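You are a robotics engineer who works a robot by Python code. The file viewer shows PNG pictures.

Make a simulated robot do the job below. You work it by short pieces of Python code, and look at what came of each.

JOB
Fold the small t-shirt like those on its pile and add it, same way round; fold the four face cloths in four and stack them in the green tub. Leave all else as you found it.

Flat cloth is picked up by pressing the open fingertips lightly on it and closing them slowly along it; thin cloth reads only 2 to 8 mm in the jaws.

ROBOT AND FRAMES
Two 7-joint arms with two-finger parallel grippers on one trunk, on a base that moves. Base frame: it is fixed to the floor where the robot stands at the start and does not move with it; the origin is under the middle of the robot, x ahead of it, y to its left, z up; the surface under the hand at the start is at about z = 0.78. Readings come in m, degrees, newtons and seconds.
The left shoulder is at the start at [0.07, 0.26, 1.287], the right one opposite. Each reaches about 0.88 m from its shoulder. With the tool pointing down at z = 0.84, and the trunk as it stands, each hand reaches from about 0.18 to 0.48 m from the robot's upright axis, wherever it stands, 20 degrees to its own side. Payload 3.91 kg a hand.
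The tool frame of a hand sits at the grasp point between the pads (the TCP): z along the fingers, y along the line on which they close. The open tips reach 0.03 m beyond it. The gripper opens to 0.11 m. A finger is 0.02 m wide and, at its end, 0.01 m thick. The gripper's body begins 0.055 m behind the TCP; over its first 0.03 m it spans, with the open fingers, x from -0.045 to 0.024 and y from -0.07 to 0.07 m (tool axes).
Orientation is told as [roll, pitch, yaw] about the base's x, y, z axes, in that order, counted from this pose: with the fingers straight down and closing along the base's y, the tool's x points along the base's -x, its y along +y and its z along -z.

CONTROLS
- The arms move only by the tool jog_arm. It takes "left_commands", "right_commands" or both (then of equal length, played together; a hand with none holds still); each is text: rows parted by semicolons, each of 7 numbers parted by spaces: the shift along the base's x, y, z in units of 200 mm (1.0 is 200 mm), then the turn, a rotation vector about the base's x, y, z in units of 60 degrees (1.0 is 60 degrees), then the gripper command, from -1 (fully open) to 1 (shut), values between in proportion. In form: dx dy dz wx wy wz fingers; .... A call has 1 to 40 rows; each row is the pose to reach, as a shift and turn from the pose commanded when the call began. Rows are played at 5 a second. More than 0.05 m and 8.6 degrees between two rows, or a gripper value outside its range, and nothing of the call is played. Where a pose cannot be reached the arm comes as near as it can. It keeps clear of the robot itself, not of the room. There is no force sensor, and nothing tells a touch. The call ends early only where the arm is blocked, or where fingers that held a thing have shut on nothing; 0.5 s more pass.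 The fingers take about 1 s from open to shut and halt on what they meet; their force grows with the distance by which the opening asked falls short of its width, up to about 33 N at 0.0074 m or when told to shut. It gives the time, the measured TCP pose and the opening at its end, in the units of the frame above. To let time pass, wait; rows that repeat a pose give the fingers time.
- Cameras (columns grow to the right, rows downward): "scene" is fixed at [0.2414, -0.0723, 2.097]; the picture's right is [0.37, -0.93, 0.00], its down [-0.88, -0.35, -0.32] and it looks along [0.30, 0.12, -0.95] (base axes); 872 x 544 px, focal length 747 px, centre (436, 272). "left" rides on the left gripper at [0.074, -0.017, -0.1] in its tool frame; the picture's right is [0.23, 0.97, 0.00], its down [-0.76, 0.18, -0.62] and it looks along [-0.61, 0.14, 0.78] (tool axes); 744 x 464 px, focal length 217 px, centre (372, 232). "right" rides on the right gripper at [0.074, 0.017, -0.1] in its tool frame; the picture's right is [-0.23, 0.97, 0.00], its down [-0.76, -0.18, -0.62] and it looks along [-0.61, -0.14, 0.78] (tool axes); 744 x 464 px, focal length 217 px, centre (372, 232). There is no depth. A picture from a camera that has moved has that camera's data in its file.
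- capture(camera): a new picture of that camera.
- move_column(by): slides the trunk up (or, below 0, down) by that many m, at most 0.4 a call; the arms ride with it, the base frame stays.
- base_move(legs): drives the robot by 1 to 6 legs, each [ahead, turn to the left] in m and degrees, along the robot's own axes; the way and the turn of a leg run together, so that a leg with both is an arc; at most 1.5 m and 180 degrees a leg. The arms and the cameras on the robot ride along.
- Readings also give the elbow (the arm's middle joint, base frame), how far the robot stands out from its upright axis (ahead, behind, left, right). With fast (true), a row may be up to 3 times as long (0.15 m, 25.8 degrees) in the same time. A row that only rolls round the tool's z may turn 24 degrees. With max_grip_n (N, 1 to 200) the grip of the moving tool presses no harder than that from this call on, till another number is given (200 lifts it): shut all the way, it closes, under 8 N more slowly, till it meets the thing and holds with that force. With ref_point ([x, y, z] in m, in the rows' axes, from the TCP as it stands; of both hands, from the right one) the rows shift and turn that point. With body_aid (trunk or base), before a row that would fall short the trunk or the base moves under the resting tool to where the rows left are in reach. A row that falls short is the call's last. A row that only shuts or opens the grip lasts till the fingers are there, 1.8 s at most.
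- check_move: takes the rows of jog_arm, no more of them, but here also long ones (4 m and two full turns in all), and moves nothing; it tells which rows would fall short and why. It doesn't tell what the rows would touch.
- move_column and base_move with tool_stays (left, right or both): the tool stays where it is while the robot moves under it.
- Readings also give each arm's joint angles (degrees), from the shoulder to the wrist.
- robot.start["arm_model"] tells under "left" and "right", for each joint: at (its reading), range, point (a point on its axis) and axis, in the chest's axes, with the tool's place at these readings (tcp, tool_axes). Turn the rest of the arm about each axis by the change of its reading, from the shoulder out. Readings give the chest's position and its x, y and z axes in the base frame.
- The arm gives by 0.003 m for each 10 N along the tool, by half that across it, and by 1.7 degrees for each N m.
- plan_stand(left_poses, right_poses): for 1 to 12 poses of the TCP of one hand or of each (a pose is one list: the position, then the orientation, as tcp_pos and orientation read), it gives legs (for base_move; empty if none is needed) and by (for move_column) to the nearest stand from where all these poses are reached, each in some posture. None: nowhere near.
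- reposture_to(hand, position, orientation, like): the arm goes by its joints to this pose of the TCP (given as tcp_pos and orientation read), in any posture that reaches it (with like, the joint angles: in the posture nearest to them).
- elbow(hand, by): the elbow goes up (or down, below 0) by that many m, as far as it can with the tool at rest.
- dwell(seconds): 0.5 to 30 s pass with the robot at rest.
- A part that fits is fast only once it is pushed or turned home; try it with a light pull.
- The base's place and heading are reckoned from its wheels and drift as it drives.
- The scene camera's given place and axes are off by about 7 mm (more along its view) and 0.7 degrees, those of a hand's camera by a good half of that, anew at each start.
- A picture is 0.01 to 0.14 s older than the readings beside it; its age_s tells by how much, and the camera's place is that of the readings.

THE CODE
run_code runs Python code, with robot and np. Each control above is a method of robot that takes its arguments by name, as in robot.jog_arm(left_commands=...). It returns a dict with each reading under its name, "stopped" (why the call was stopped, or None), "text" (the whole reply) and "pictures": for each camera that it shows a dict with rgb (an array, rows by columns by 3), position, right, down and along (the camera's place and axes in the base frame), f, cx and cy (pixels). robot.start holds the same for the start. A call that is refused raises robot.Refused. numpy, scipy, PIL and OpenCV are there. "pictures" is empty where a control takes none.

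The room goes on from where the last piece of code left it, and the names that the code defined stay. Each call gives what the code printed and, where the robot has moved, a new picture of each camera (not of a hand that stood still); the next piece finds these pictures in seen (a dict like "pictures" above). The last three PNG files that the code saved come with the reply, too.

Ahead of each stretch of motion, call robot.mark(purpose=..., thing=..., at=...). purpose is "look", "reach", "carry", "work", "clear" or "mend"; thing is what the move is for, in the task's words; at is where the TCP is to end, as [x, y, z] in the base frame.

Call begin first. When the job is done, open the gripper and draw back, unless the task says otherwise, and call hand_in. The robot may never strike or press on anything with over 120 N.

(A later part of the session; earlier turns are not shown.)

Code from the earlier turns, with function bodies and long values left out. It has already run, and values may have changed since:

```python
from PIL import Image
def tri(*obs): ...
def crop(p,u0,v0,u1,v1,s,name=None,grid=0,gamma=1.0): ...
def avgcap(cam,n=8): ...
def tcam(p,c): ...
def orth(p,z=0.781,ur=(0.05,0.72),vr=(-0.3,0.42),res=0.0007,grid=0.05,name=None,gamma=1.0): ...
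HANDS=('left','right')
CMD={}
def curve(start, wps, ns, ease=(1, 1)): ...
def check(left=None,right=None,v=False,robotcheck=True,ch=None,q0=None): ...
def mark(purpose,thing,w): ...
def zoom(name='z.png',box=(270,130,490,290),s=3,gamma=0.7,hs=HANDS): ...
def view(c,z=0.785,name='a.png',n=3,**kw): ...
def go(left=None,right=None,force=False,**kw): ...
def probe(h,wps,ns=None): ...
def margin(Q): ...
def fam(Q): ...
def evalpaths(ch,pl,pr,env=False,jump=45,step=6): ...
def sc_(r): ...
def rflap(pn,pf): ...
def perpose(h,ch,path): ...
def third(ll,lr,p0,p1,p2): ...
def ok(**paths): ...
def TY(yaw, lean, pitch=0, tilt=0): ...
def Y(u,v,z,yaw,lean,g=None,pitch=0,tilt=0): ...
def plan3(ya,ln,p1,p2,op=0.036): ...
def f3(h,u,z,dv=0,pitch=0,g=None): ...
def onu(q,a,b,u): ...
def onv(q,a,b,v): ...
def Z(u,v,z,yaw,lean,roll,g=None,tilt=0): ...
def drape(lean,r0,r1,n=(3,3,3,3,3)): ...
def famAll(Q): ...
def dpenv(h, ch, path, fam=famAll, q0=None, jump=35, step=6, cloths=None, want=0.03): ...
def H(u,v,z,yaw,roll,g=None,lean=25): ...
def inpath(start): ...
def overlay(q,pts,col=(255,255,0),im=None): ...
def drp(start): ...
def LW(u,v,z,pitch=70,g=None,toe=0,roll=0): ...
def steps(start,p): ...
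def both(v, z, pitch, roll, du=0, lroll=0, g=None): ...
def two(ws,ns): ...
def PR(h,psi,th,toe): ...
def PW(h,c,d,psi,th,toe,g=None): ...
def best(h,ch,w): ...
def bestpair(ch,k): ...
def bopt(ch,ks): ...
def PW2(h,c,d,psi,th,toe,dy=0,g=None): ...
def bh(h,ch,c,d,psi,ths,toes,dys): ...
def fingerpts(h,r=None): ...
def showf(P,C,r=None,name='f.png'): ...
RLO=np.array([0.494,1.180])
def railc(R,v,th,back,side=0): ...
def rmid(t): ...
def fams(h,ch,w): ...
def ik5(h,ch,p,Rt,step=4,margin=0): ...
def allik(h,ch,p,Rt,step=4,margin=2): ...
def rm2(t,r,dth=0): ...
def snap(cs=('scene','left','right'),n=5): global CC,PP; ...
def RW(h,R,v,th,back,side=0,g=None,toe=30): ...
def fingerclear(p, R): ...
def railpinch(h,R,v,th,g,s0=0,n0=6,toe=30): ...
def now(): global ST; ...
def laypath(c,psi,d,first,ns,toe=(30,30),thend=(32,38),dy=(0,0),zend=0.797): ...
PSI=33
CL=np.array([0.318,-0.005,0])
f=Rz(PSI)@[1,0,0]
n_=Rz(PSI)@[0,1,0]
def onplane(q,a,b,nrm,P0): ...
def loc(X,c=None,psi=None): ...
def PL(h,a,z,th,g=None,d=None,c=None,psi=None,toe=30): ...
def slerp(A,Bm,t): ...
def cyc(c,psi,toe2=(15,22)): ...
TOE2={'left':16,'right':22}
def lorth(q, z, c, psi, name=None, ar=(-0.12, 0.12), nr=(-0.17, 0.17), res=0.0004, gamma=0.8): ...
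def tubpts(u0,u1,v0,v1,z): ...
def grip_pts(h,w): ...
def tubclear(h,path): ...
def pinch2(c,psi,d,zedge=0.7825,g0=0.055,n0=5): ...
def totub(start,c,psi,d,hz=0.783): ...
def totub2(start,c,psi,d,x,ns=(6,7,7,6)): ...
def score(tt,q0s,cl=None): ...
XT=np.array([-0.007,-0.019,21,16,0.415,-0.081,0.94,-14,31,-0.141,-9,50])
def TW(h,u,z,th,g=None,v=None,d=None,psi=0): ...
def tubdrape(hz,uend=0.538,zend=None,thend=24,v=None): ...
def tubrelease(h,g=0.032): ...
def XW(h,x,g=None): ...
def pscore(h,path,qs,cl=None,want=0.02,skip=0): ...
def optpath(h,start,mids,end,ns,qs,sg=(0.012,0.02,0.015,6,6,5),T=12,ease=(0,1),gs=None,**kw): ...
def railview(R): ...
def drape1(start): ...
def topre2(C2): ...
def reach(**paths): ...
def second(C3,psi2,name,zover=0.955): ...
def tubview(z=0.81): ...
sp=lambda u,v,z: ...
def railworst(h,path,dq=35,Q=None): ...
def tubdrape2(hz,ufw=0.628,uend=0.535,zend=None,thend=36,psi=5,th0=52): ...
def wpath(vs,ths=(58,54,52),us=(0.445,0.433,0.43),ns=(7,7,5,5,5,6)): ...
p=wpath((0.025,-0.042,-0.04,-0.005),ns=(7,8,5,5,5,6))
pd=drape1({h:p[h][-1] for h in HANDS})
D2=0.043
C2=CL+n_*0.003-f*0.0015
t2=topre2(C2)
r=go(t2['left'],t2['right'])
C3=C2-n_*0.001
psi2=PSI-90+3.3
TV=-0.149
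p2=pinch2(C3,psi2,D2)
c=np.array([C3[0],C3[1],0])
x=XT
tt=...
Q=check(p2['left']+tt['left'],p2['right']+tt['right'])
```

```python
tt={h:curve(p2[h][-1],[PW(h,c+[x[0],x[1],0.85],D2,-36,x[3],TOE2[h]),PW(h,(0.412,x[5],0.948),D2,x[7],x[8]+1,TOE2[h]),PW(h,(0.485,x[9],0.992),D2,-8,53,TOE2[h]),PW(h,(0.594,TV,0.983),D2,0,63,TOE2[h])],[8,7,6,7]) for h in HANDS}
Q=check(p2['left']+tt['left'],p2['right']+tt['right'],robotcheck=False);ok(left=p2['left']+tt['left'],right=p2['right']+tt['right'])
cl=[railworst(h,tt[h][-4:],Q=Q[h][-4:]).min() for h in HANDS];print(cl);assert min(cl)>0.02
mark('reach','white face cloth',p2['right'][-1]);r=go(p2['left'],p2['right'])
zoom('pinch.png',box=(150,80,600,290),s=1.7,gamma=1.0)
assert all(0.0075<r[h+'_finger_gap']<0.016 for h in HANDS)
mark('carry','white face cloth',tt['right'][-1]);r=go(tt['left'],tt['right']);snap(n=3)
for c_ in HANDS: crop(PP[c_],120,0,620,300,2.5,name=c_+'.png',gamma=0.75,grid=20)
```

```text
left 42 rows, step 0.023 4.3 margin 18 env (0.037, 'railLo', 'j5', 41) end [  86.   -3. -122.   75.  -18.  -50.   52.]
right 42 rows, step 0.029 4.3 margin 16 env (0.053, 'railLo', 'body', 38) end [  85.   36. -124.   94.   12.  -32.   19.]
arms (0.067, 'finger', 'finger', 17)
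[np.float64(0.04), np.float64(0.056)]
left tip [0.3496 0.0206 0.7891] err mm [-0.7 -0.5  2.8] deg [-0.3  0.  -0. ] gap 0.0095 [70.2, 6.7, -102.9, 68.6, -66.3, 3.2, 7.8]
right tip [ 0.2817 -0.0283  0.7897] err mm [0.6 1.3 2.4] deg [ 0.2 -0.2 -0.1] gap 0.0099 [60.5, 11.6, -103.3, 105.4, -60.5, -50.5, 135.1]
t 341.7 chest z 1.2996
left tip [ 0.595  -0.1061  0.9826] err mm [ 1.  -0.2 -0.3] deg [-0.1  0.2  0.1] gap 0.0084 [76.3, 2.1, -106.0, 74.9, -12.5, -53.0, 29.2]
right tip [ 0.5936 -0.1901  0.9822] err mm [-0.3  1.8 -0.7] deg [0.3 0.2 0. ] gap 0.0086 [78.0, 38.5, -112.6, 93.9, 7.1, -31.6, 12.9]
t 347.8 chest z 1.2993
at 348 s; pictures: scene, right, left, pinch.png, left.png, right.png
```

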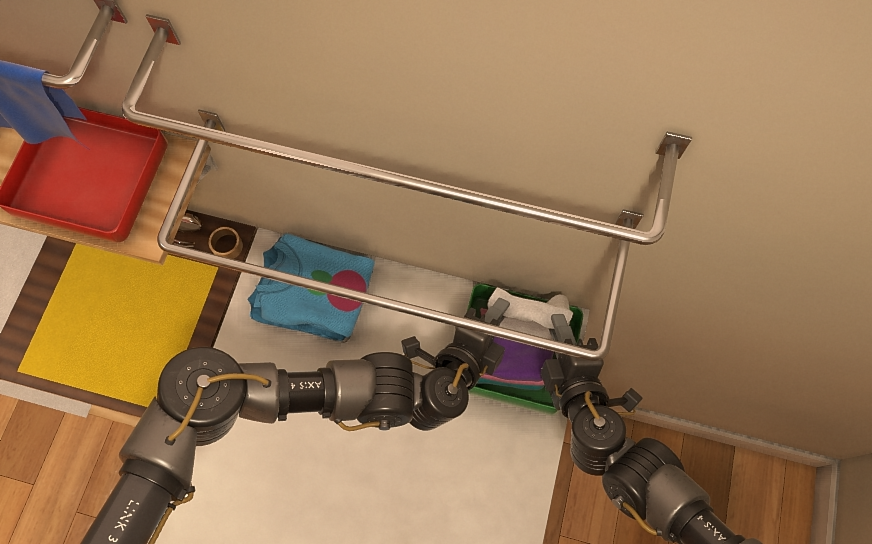

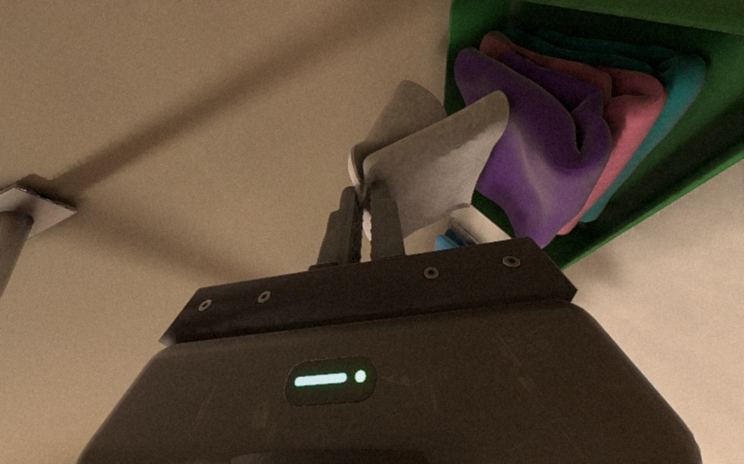

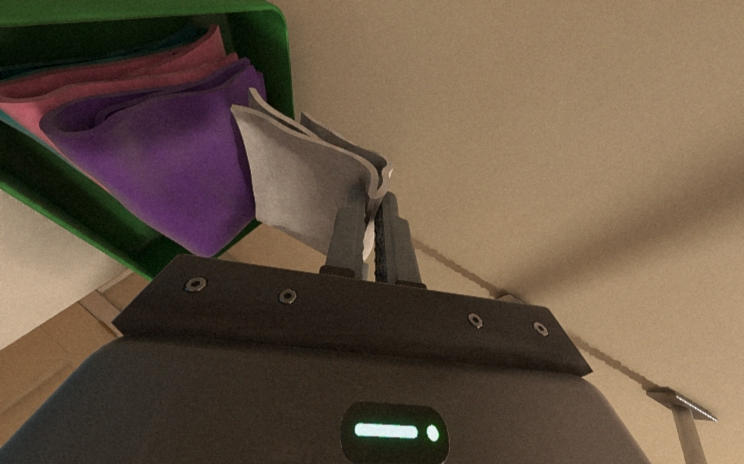

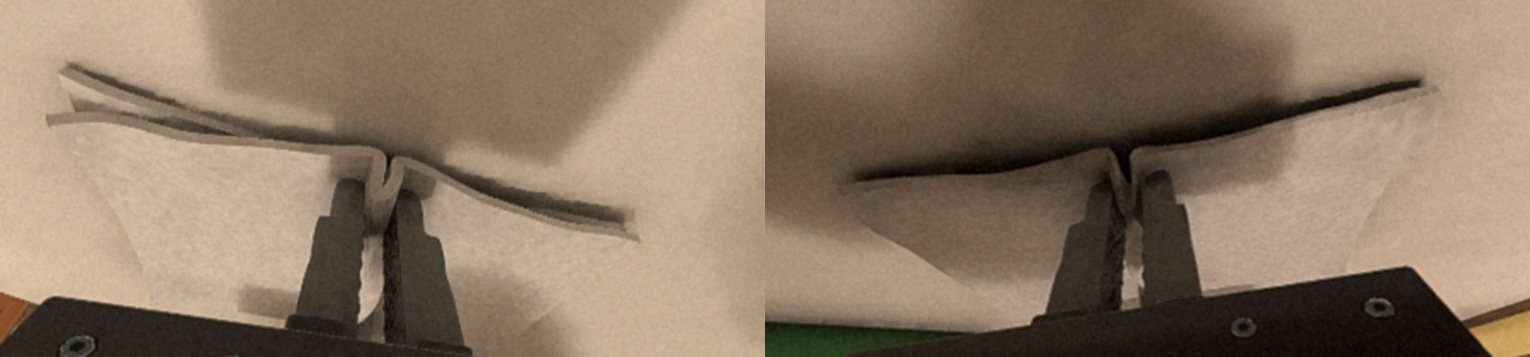

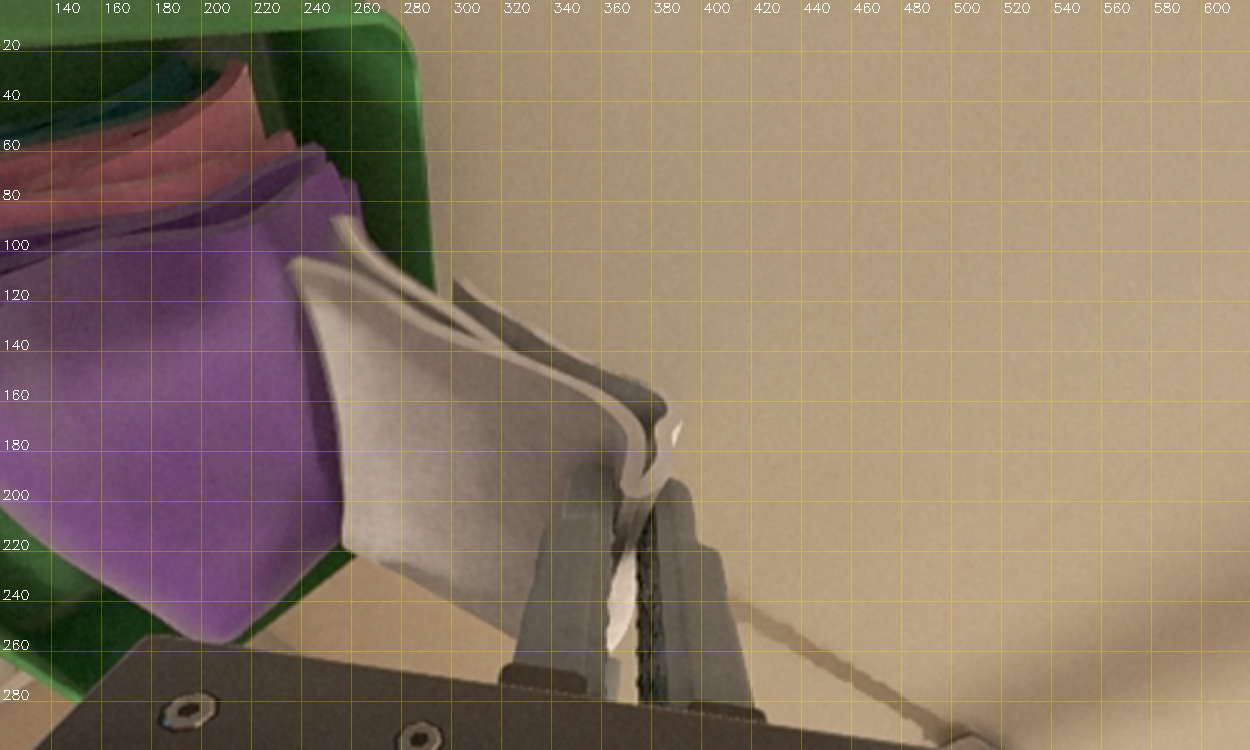

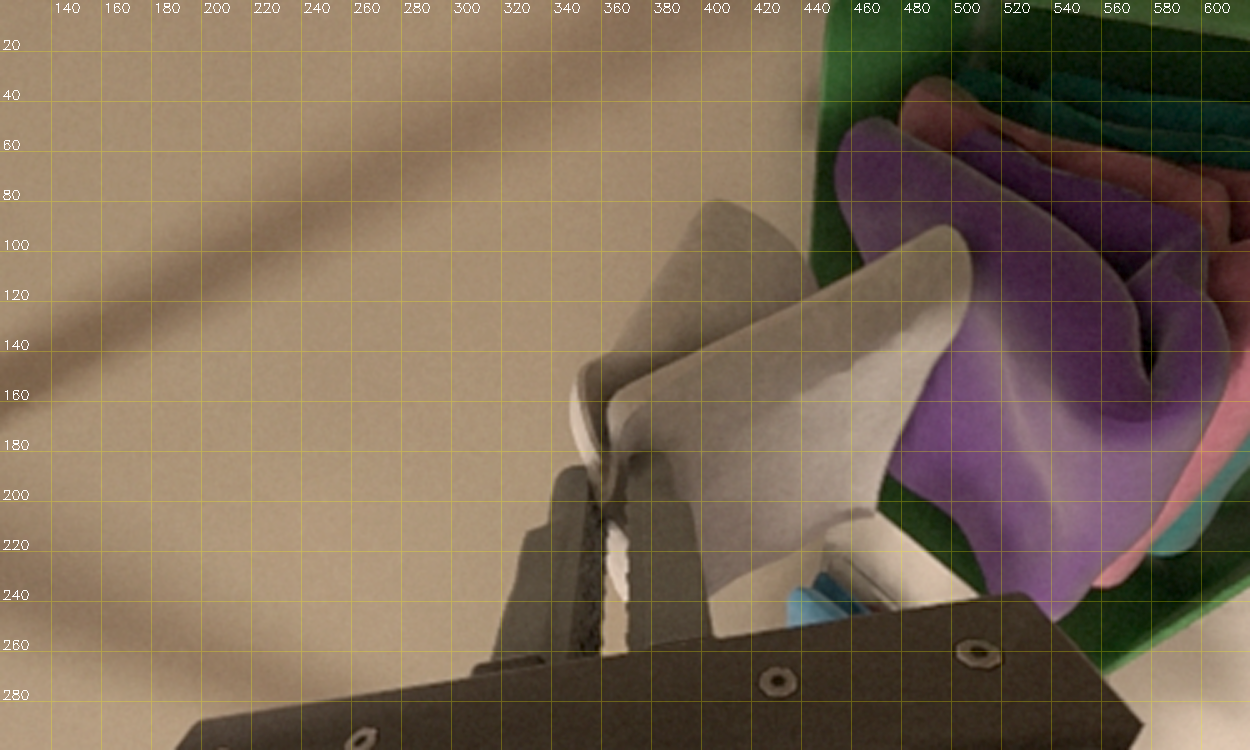

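```python
L,Rr,Sc=CC['left'],CC['right'],CC['scene'];Sc0=Sc
print('purple far right',tri((Rr,462,52),sp(0.655,-0.208,0.835)),'far left',tri((L,251,65),sp(0.635,-0.084,0.835)))
print('hinge R top',tri((Rr,579,163),sp(0.537,-0.198,0.835)),onv(Rr,579,167,-0.195),'hinge L',tri((L,42,128),sp(0.515,-0.083,0.835)),onv(L,85,132,-0.085))
print('far corner',tri((Rr,407,80),(Sc,560,295)),'near right',tri((L,257,217),(Rr,508,105)),'near left',tri((L,236,104),(Rr,470,204)))
print('purple right edge',[onv(Rr,*px,-0.207).round(3) for px in ((500,60),(530,78),(560,100),(574,125),(598,92),(610,135))])
```

```text
purple far right (array([ 0.6511, -0.2075,  0.8495]), [0.0012, 0.0012]) far left (array([ 0.6326, -0.0848,  0.8399]), [0.0011, 0.0011])
hinge R top (array([ 0.5272, -0.1946,  0.8782]), [0.0006, 0.0006]) [ 0.5258 -0.195   0.8814] hinge L (array([ 0.5086, -0.0829,  0.8579]), [0.0013, 0.0013]) [ 0.517  -0.085   0.8643]
far corner (array([ 0.6674, -0.1988,  0.8922]), [0.0028, 0.0028]) near right (array([ 0.5815, -0.2029,  0.8715]), [0.0028, 0.0028]) near left (array([ 0.5877, -0.088 ,  0.8748]), [0.0004, 0.0004])
purple right edge [array([ 0.621, -0.207,  0.842]), array([ 0.59 , -0.207,  0.849]), array([ 0.562, -0.207,  0.857]), array([ 0.543, -0.207,  0.871]), array([ 0.552, -0.207,  0.84 ]), array([ 0.527, -0.207,  0.868])]
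at 348 s; pictures: none, as the robot has not moved
```

```python
td={h:curve(CMD[h],[TW(h,0.622,0.970,61),TW(h,0.625,0.947,58),TW(h,0.601,0.934,57,psi=1.5),TW(h,0.566,0.902,55,psi=3.5),TW(h,0.529,0.866,54,psi=5)],[5,4,3,4,6]) for h in HANDS}
Q=check(td['left'],td['right'])
for h in HANDS: print(tubclear(h,td[h])[-6:],railworst(h,td[h],Q=Q[h]).min())
```

```text
left 22 rows, step 0.013 0.9 margin 23 env (0.044, 'railLo', 'j5', 3) end [  60.    1. -100.   73.   -5.  -59.   18.]
right 22 rows, step 0.012 0.9 margin 36 env (0.037, 'tub', 'body', 18) end [  64.   40. -107.   90.    6.  -24.    6.]
arms (0.07, 'finger', 'finger', 0)
every row is in reach
[0.046 0.039 0.028 0.019 0.012 0.01 ] 0.027
[0.034 0.033 0.033 0.024 0.017 0.015] 0.047
at 349 s; pictures: scene
```

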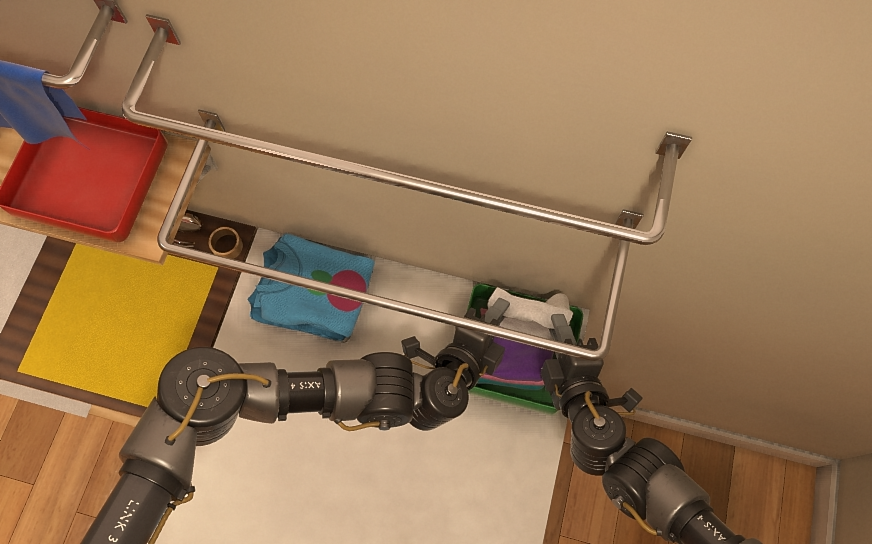

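```python
td={h:curve(CMD[h],[TW(h,0.622,0.970,61),TW(h,0.625,0.947,58),TW(h,0.601,0.935,57,psi=1.5),TW(h,0.563,0.906,55,psi=3.5),TW(h,0.539,0.883,54,psi=5),TW(h,0.531,0.865,54,psi=5)],[5,4,3,4,3,4]) for h in HANDS}
print([tubclear(h,td[h]).min() for h in HANDS])
mark('carry','white face cloth',td['right'][-1])
r=go(td['left'],td['right']);snap(n=3);tubview(0.855)
```

```text
[np.float64(0.01), np.float64(0.016)]
left tip [ 0.5276 -0.1064  0.8656] err mm [ 0.3 -0.2  0.5] deg [ 0.2 -0.1 -0.2] gap 0.0083 [65.5, -0.7, -108.3, 72.3, -12.2, -57.5, 33.3]
right tip [ 0.5349 -0.1909  0.866 ] err mm [0.1 0.8 0.8] deg [ 0.5 -0.4 -0. ] gap 0.0086 [69.3, 37.4, -117.6, 89.3, 11.8, -23.8, 11.2]
t 353.9 chest z 1.3001
at 354 s; pictures: scene, right, left, h.png, t1.png
```

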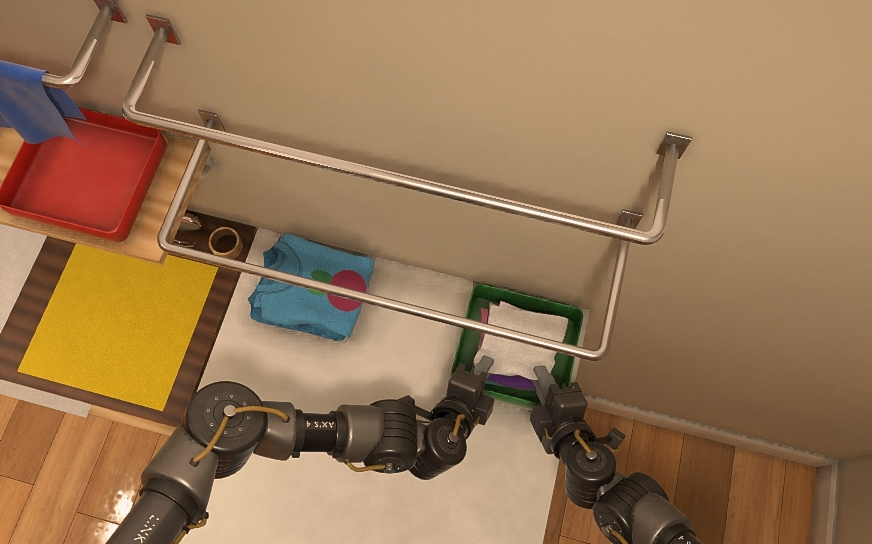

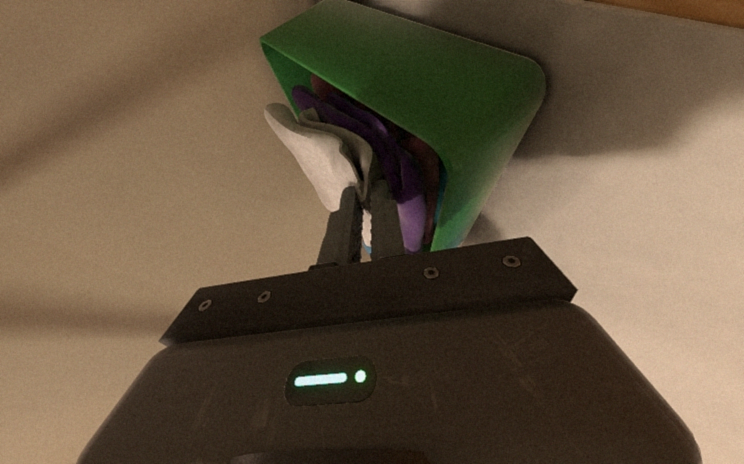

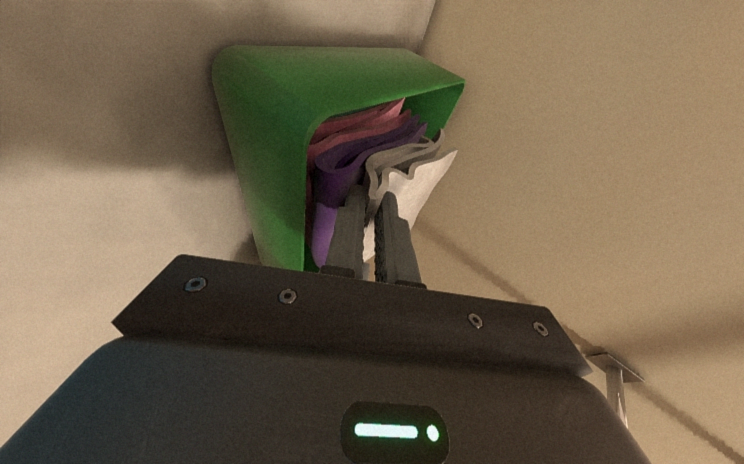

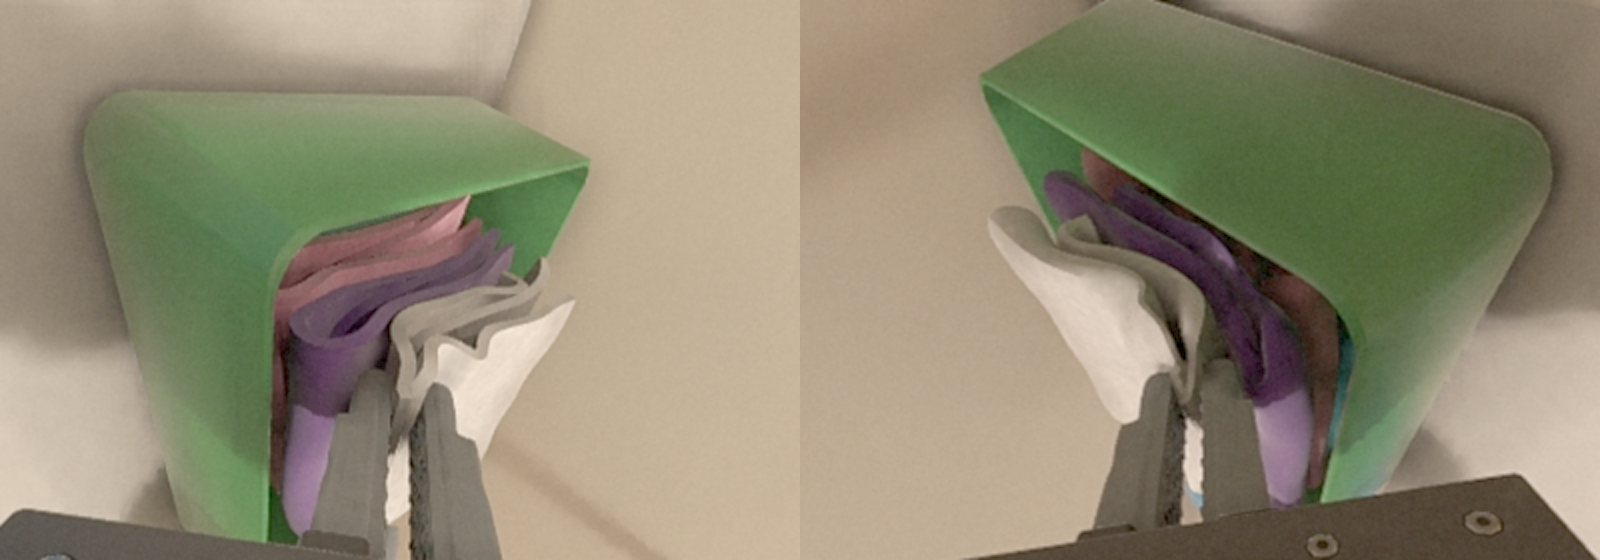

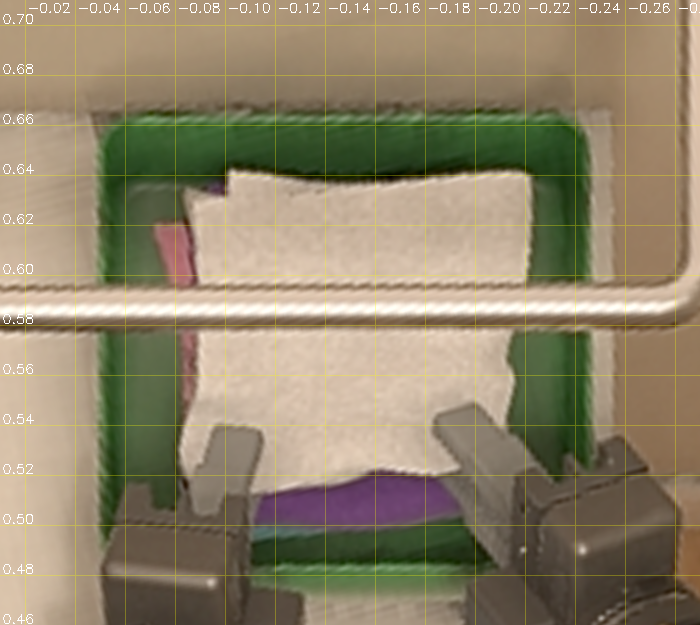

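```python
snap(('left','right'),n=14);CC['scene']=tcam(avgcap('scene',3),'scene')
crop(PP['left'],350,105,475,215,10,name='l.png',gamma=0.6,grid=20);crop(PP['right'],255,75,395,205,9,name='r.png',gamma=0.5,grid=20);
```

```text
at 359 s; pictures: l.png, r.png
```

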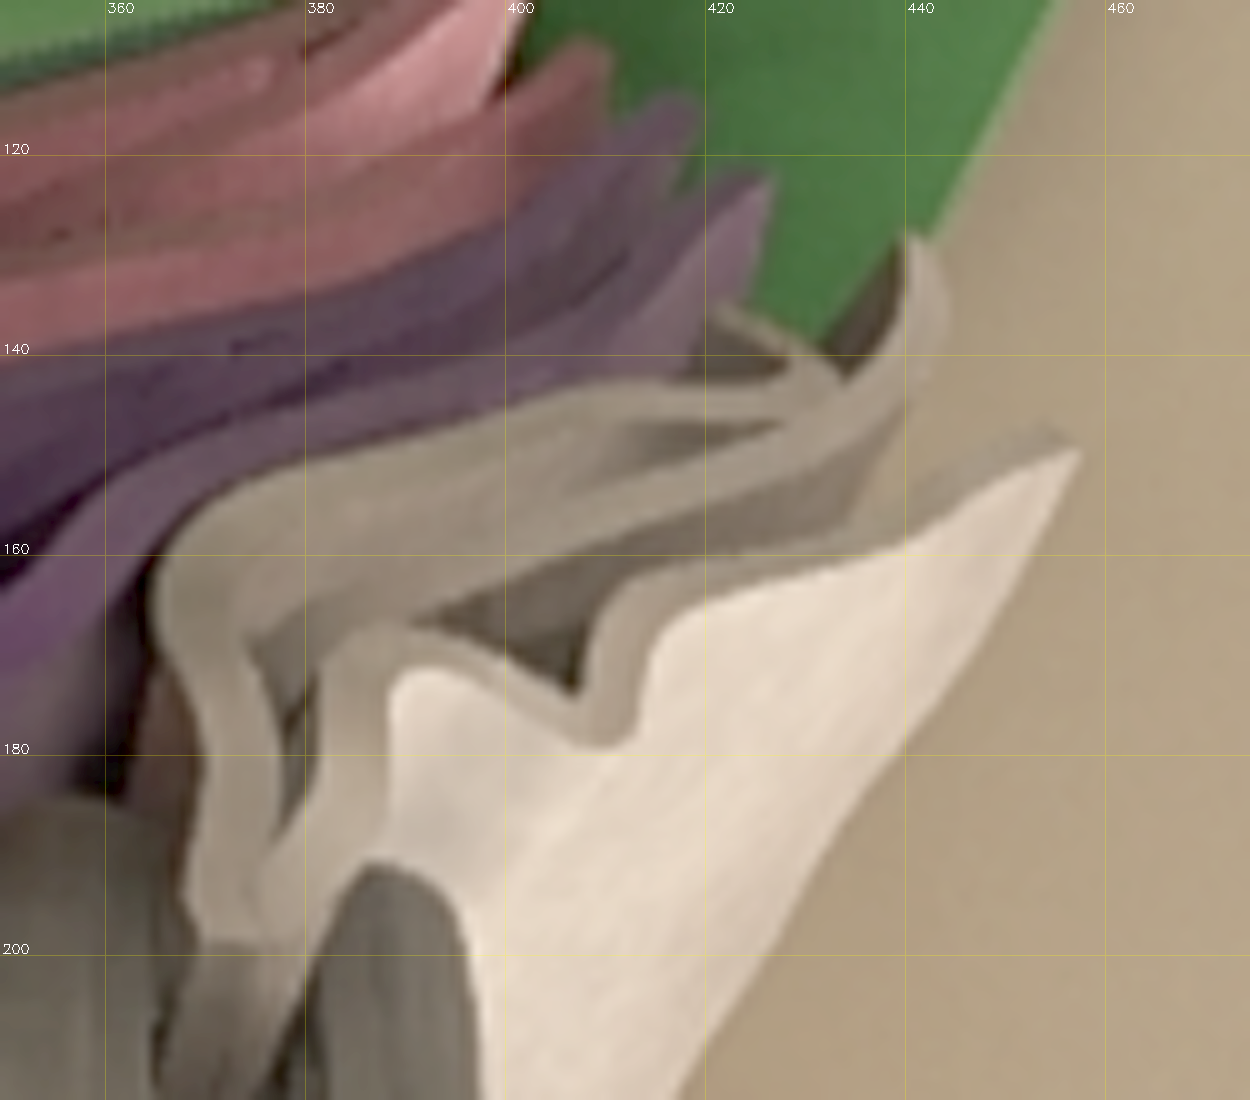

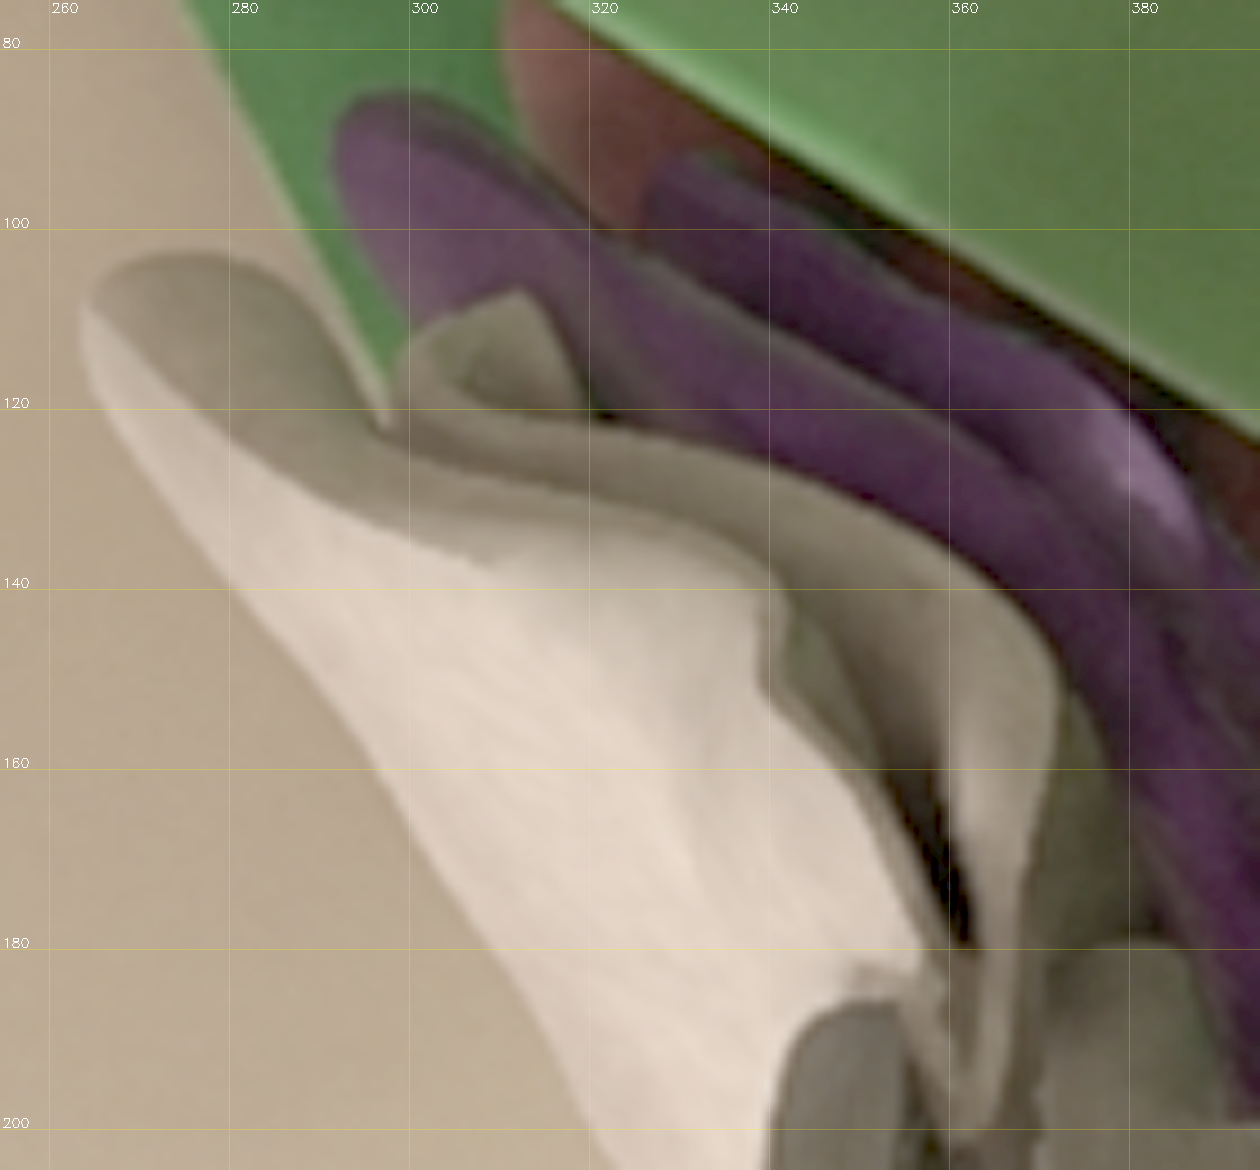

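```python
lf={h:curve(CMD[h],[TW(h,0.537,0.905,55,psi=4),TW(h,0.572,0.968,60,psi=2),TW(h,0.612,0.985,64,psi=0),TW(h,0.641,0.974,64)],[5,5,4,4]) for h in HANDS}
Q=check(lf['left'],lf['right'])
cl=[railworst(h,lf[h],Q=Q[h]).min() for h in HANDS];print(cl);assert min(cl)>0.015
mark('mend','white face cloth',lf['right'][-1])
r=go(lf['left'],lf['right']);snap(n=4)
for c_ in HANDS: crop(PP[c_],120,0,620,300,2.5,name=c_+'.png',gamma=0.65,grid=20)
```

```text
left 18 rows, step 0.016 1.5 margin 23 env (0.047, 'railLo', 'j6', 15) end [  71.   -0. -100.   61.   -6.  -44.   16.]
right 18 rows, step 0.016 1.5 margin 28 env (0.037, 'tub', 'body', 0) end [  73.   35. -105.   81.    4.  -24.   10.]
arms (0.07, 'finger', 'finger', 0)
every row is in reach
[np.float64(0.026), np.float64(0.045)]
left tip [ 0.6416 -0.1063  0.9735] err mm [ 0.7 -0.2 -0.4] deg [-0.2  0.2 -0.2] gap 0.0083 [76.1, -1.8, -109.0, 60.9, -8.8, -42.9, 28.0]
right tip [ 0.6413 -0.1909  0.9732] err mm [ 0.3  1.1 -0.7] deg [-0.1  0.1  0.2] gap 0.0084 [77.3, 33.5, -112.5, 81.2, 6.9, -24.2, 14.5]
t 366.5 chest z 1.2996
at 367 s; pictures: scene, right, left, left.png, right.png
```

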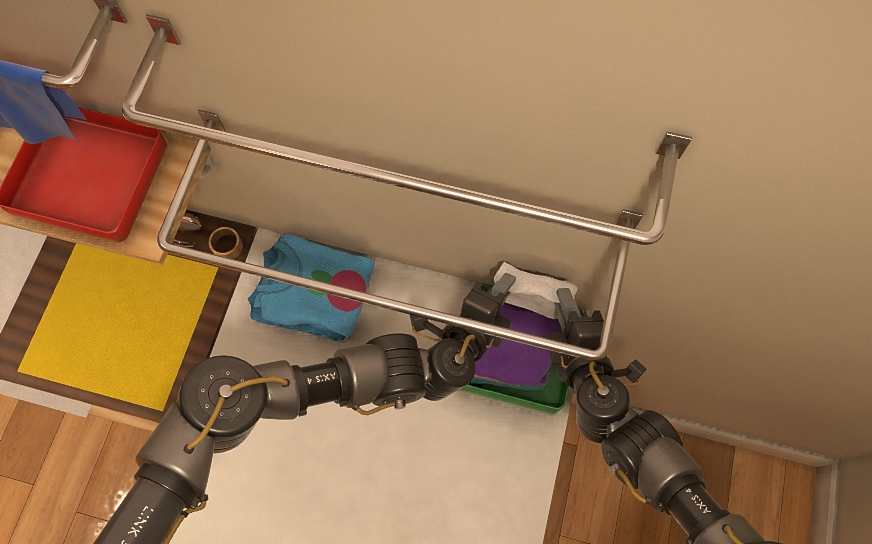

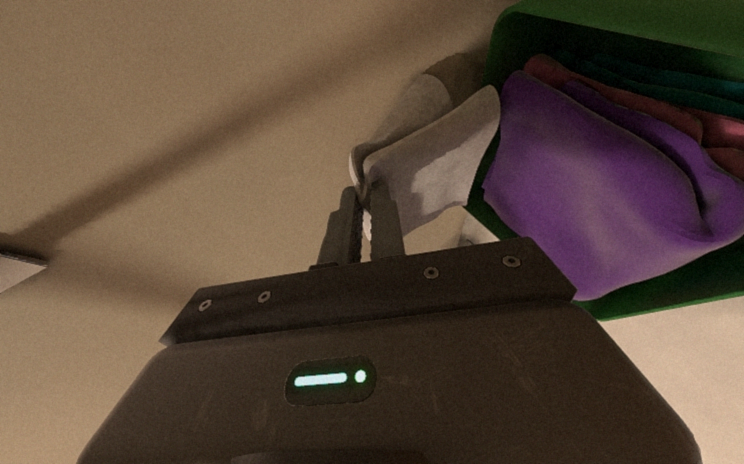

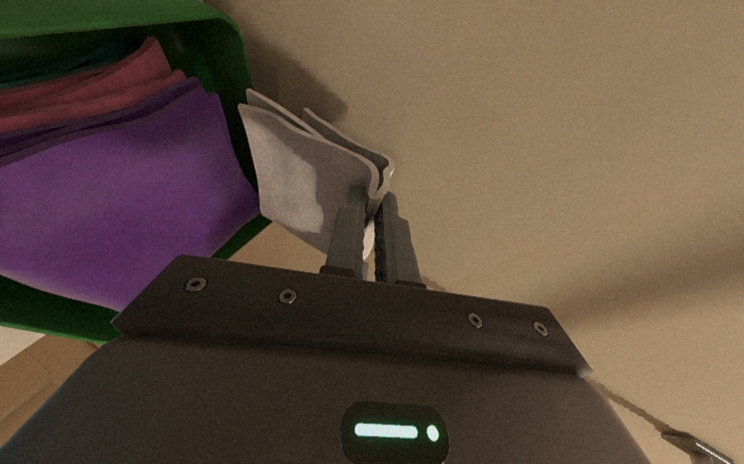

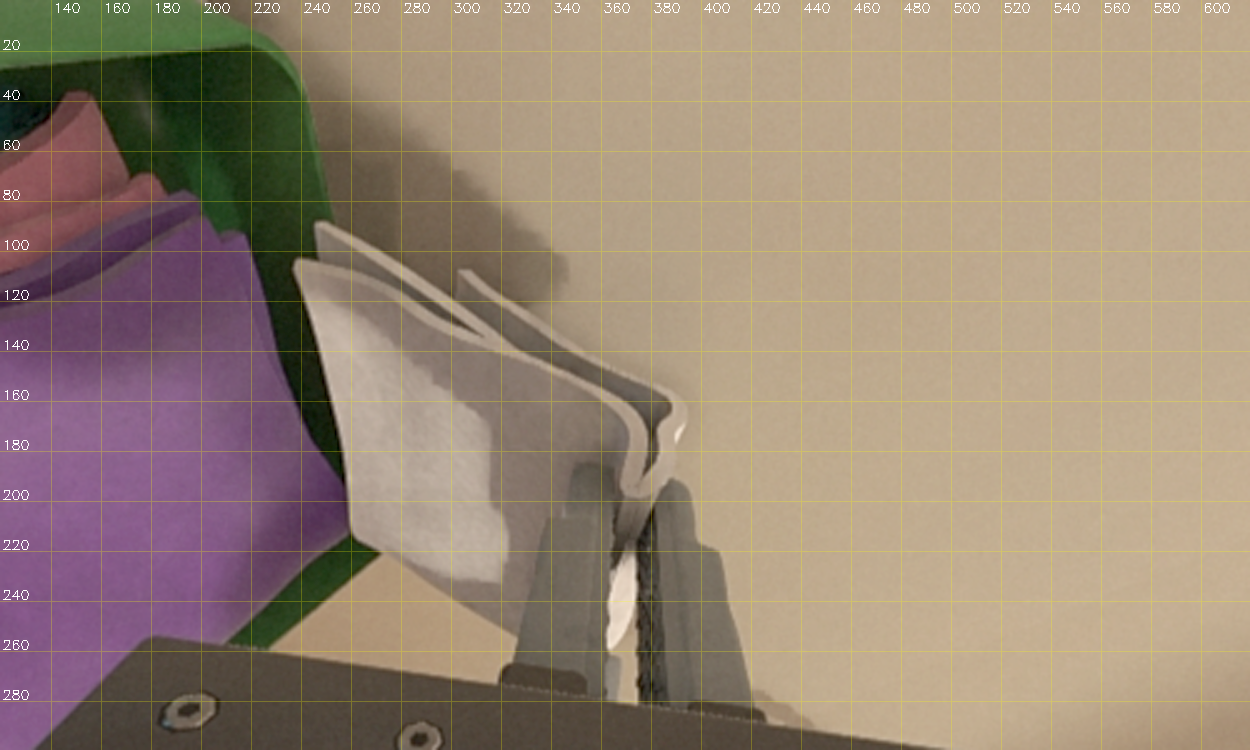

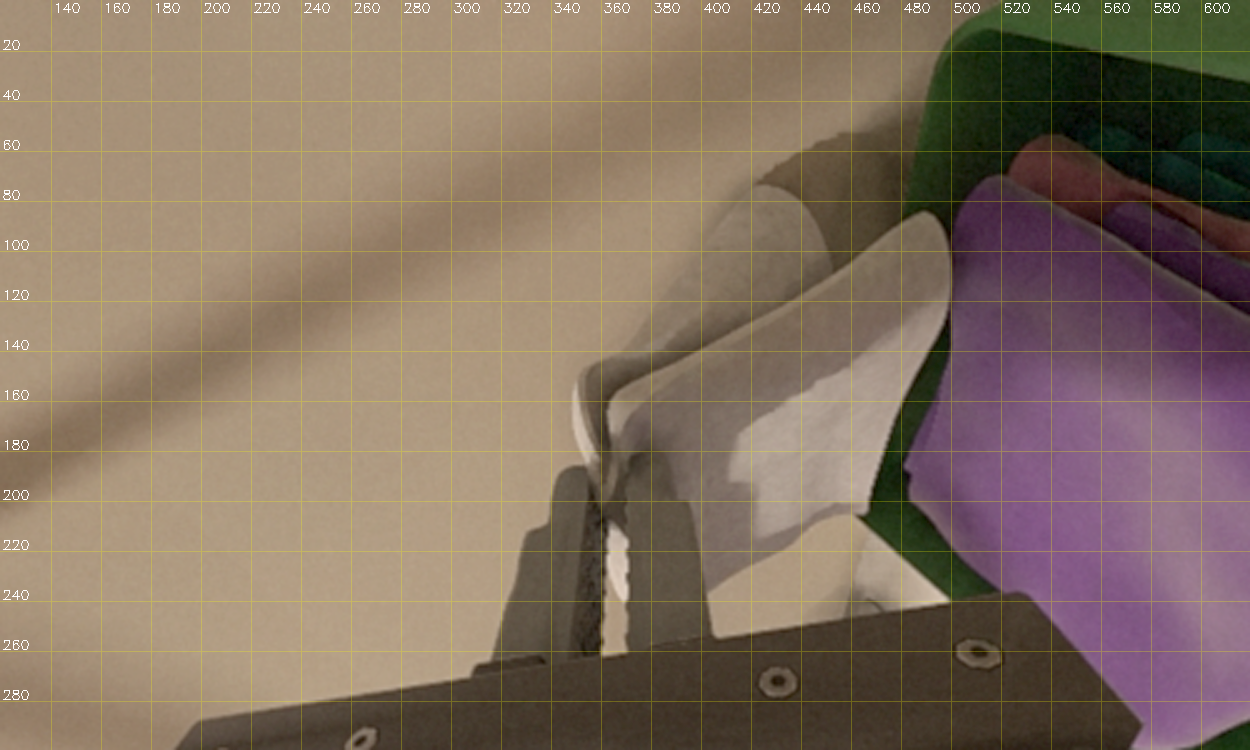

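```python
L,Rr,Sc=CC['left'],CC['right'],CC['scene']
print('near left',tri((L,238,104),(Rr,466,204)),'near right',tri((L,261,214),(Rr,499,103)))
print('2nd ply left',onv(L,247,89,-0.084))
print('purple far left top',tri((L,201,87),(Rr,484,198)),'third',tri((L,217,93),(Rr,481,186)),'far right',tri((L,258,205),(Rr,507,80)))
orth(Sc,0.85,(0.46,0.71),(-0.29,-0.01),0.0004,grid=0.02,name='t1.png',gamma=0.7);
```

```text
near left (array([ 0.6382, -0.0882,  0.8669]), [0.0016, 0.0016]) near right (array([ 0.6358, -0.2034,  0.863 ]), [0.0036, 0.0036])
2nd ply left [ 0.6496 -0.084   0.8615]
purple far left top (array([ 0.6325, -0.0853,  0.8444]), [0.0025, 0.0025]) third (array([ 0.6437, -0.0934,  0.8406]), [0.0023, 0.0023]) far right (array([ 0.6453, -0.2083,  0.848 ]), [0.0037, 0.0037])
at 367 s; pictures: t1.png
```

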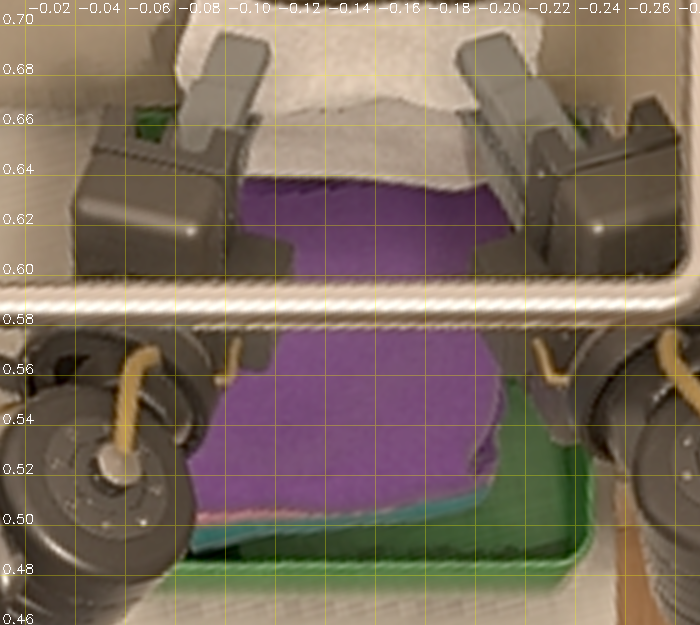

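```python
td={h:curve(CMD[h],[TW(h,0.636,0.954,61),TW(h,0.609,0.947,59,psi=1),TW(h,0.577,0.932,57,psi=2),TW(h,0.549,0.908,56,psi=3),TW(h,0.533,0.885,55,psi=3),TW(h,0.528,0.870,55,psi=3)],[4,3,3,3,3,4]) for h in HANDS}
Q=check(td['left'],td['right'],robotcheck=False)
cl=[railworst(h,td[h],Q=Q[h]).min() for h in HANDS];print(cl,[tubclear(h,td[h]).min() for h in HANDS]);assert min(cl)>0.015
mark('mend','white face cloth',td['right'][-1])
r=go(td['left'],td['right']);snap(n=6);orth(CC['scene'],0.86,(0.46,0.71),(-0.29,-0.01),0.0004,grid=0.02,name='t1.png',gamma=0.8)
crop(PP['left'],300,95,475,225,7,name='l.png',gamma=0.6,grid=20);crop(PP['right'],255,75,435,215,7,name='r.png',gamma=0.5,grid=20);
```

```text
left 20 rows, step 0.013 1.0 margin 21 env (0.039, 'railLo', 'j5', 0) end [  62.    2. -103.   74.   -4.  -58.   20.]
right 20 rows, step 0.012 1.0 margin 35 env (0.042, 'tub', 'body', 19) end [  63.   40. -107.   92.    8.  -27.    5.]
arms (0.07, 'finger', 'finger', 0)
[np.float64(0.024), np.float64(0.046)] [np.float64(0.014), np.float64(0.017)]
left tip [ 0.5266 -0.106   0.8701] err mm [0.8 0.1 0.1] deg [ 0.1 -0.1 -0.2] gap 0.0083 [67.0, 0.0, -110.7, 74.1, -10.3, -56.9, 33.2]
right tip [ 0.5304 -0.191   0.8702] err mm [0.2 0.7 0. ] deg [ 0.4 -0.2  0.5] gap 0.0085 [68.2, 38.2, -116.2, 91.5, 12.7, -26.8, 9.7]
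t 371.1 chest z 1.2998
at 371 s; pictures: scene, right, left, t1.png, l.png, r.png
```

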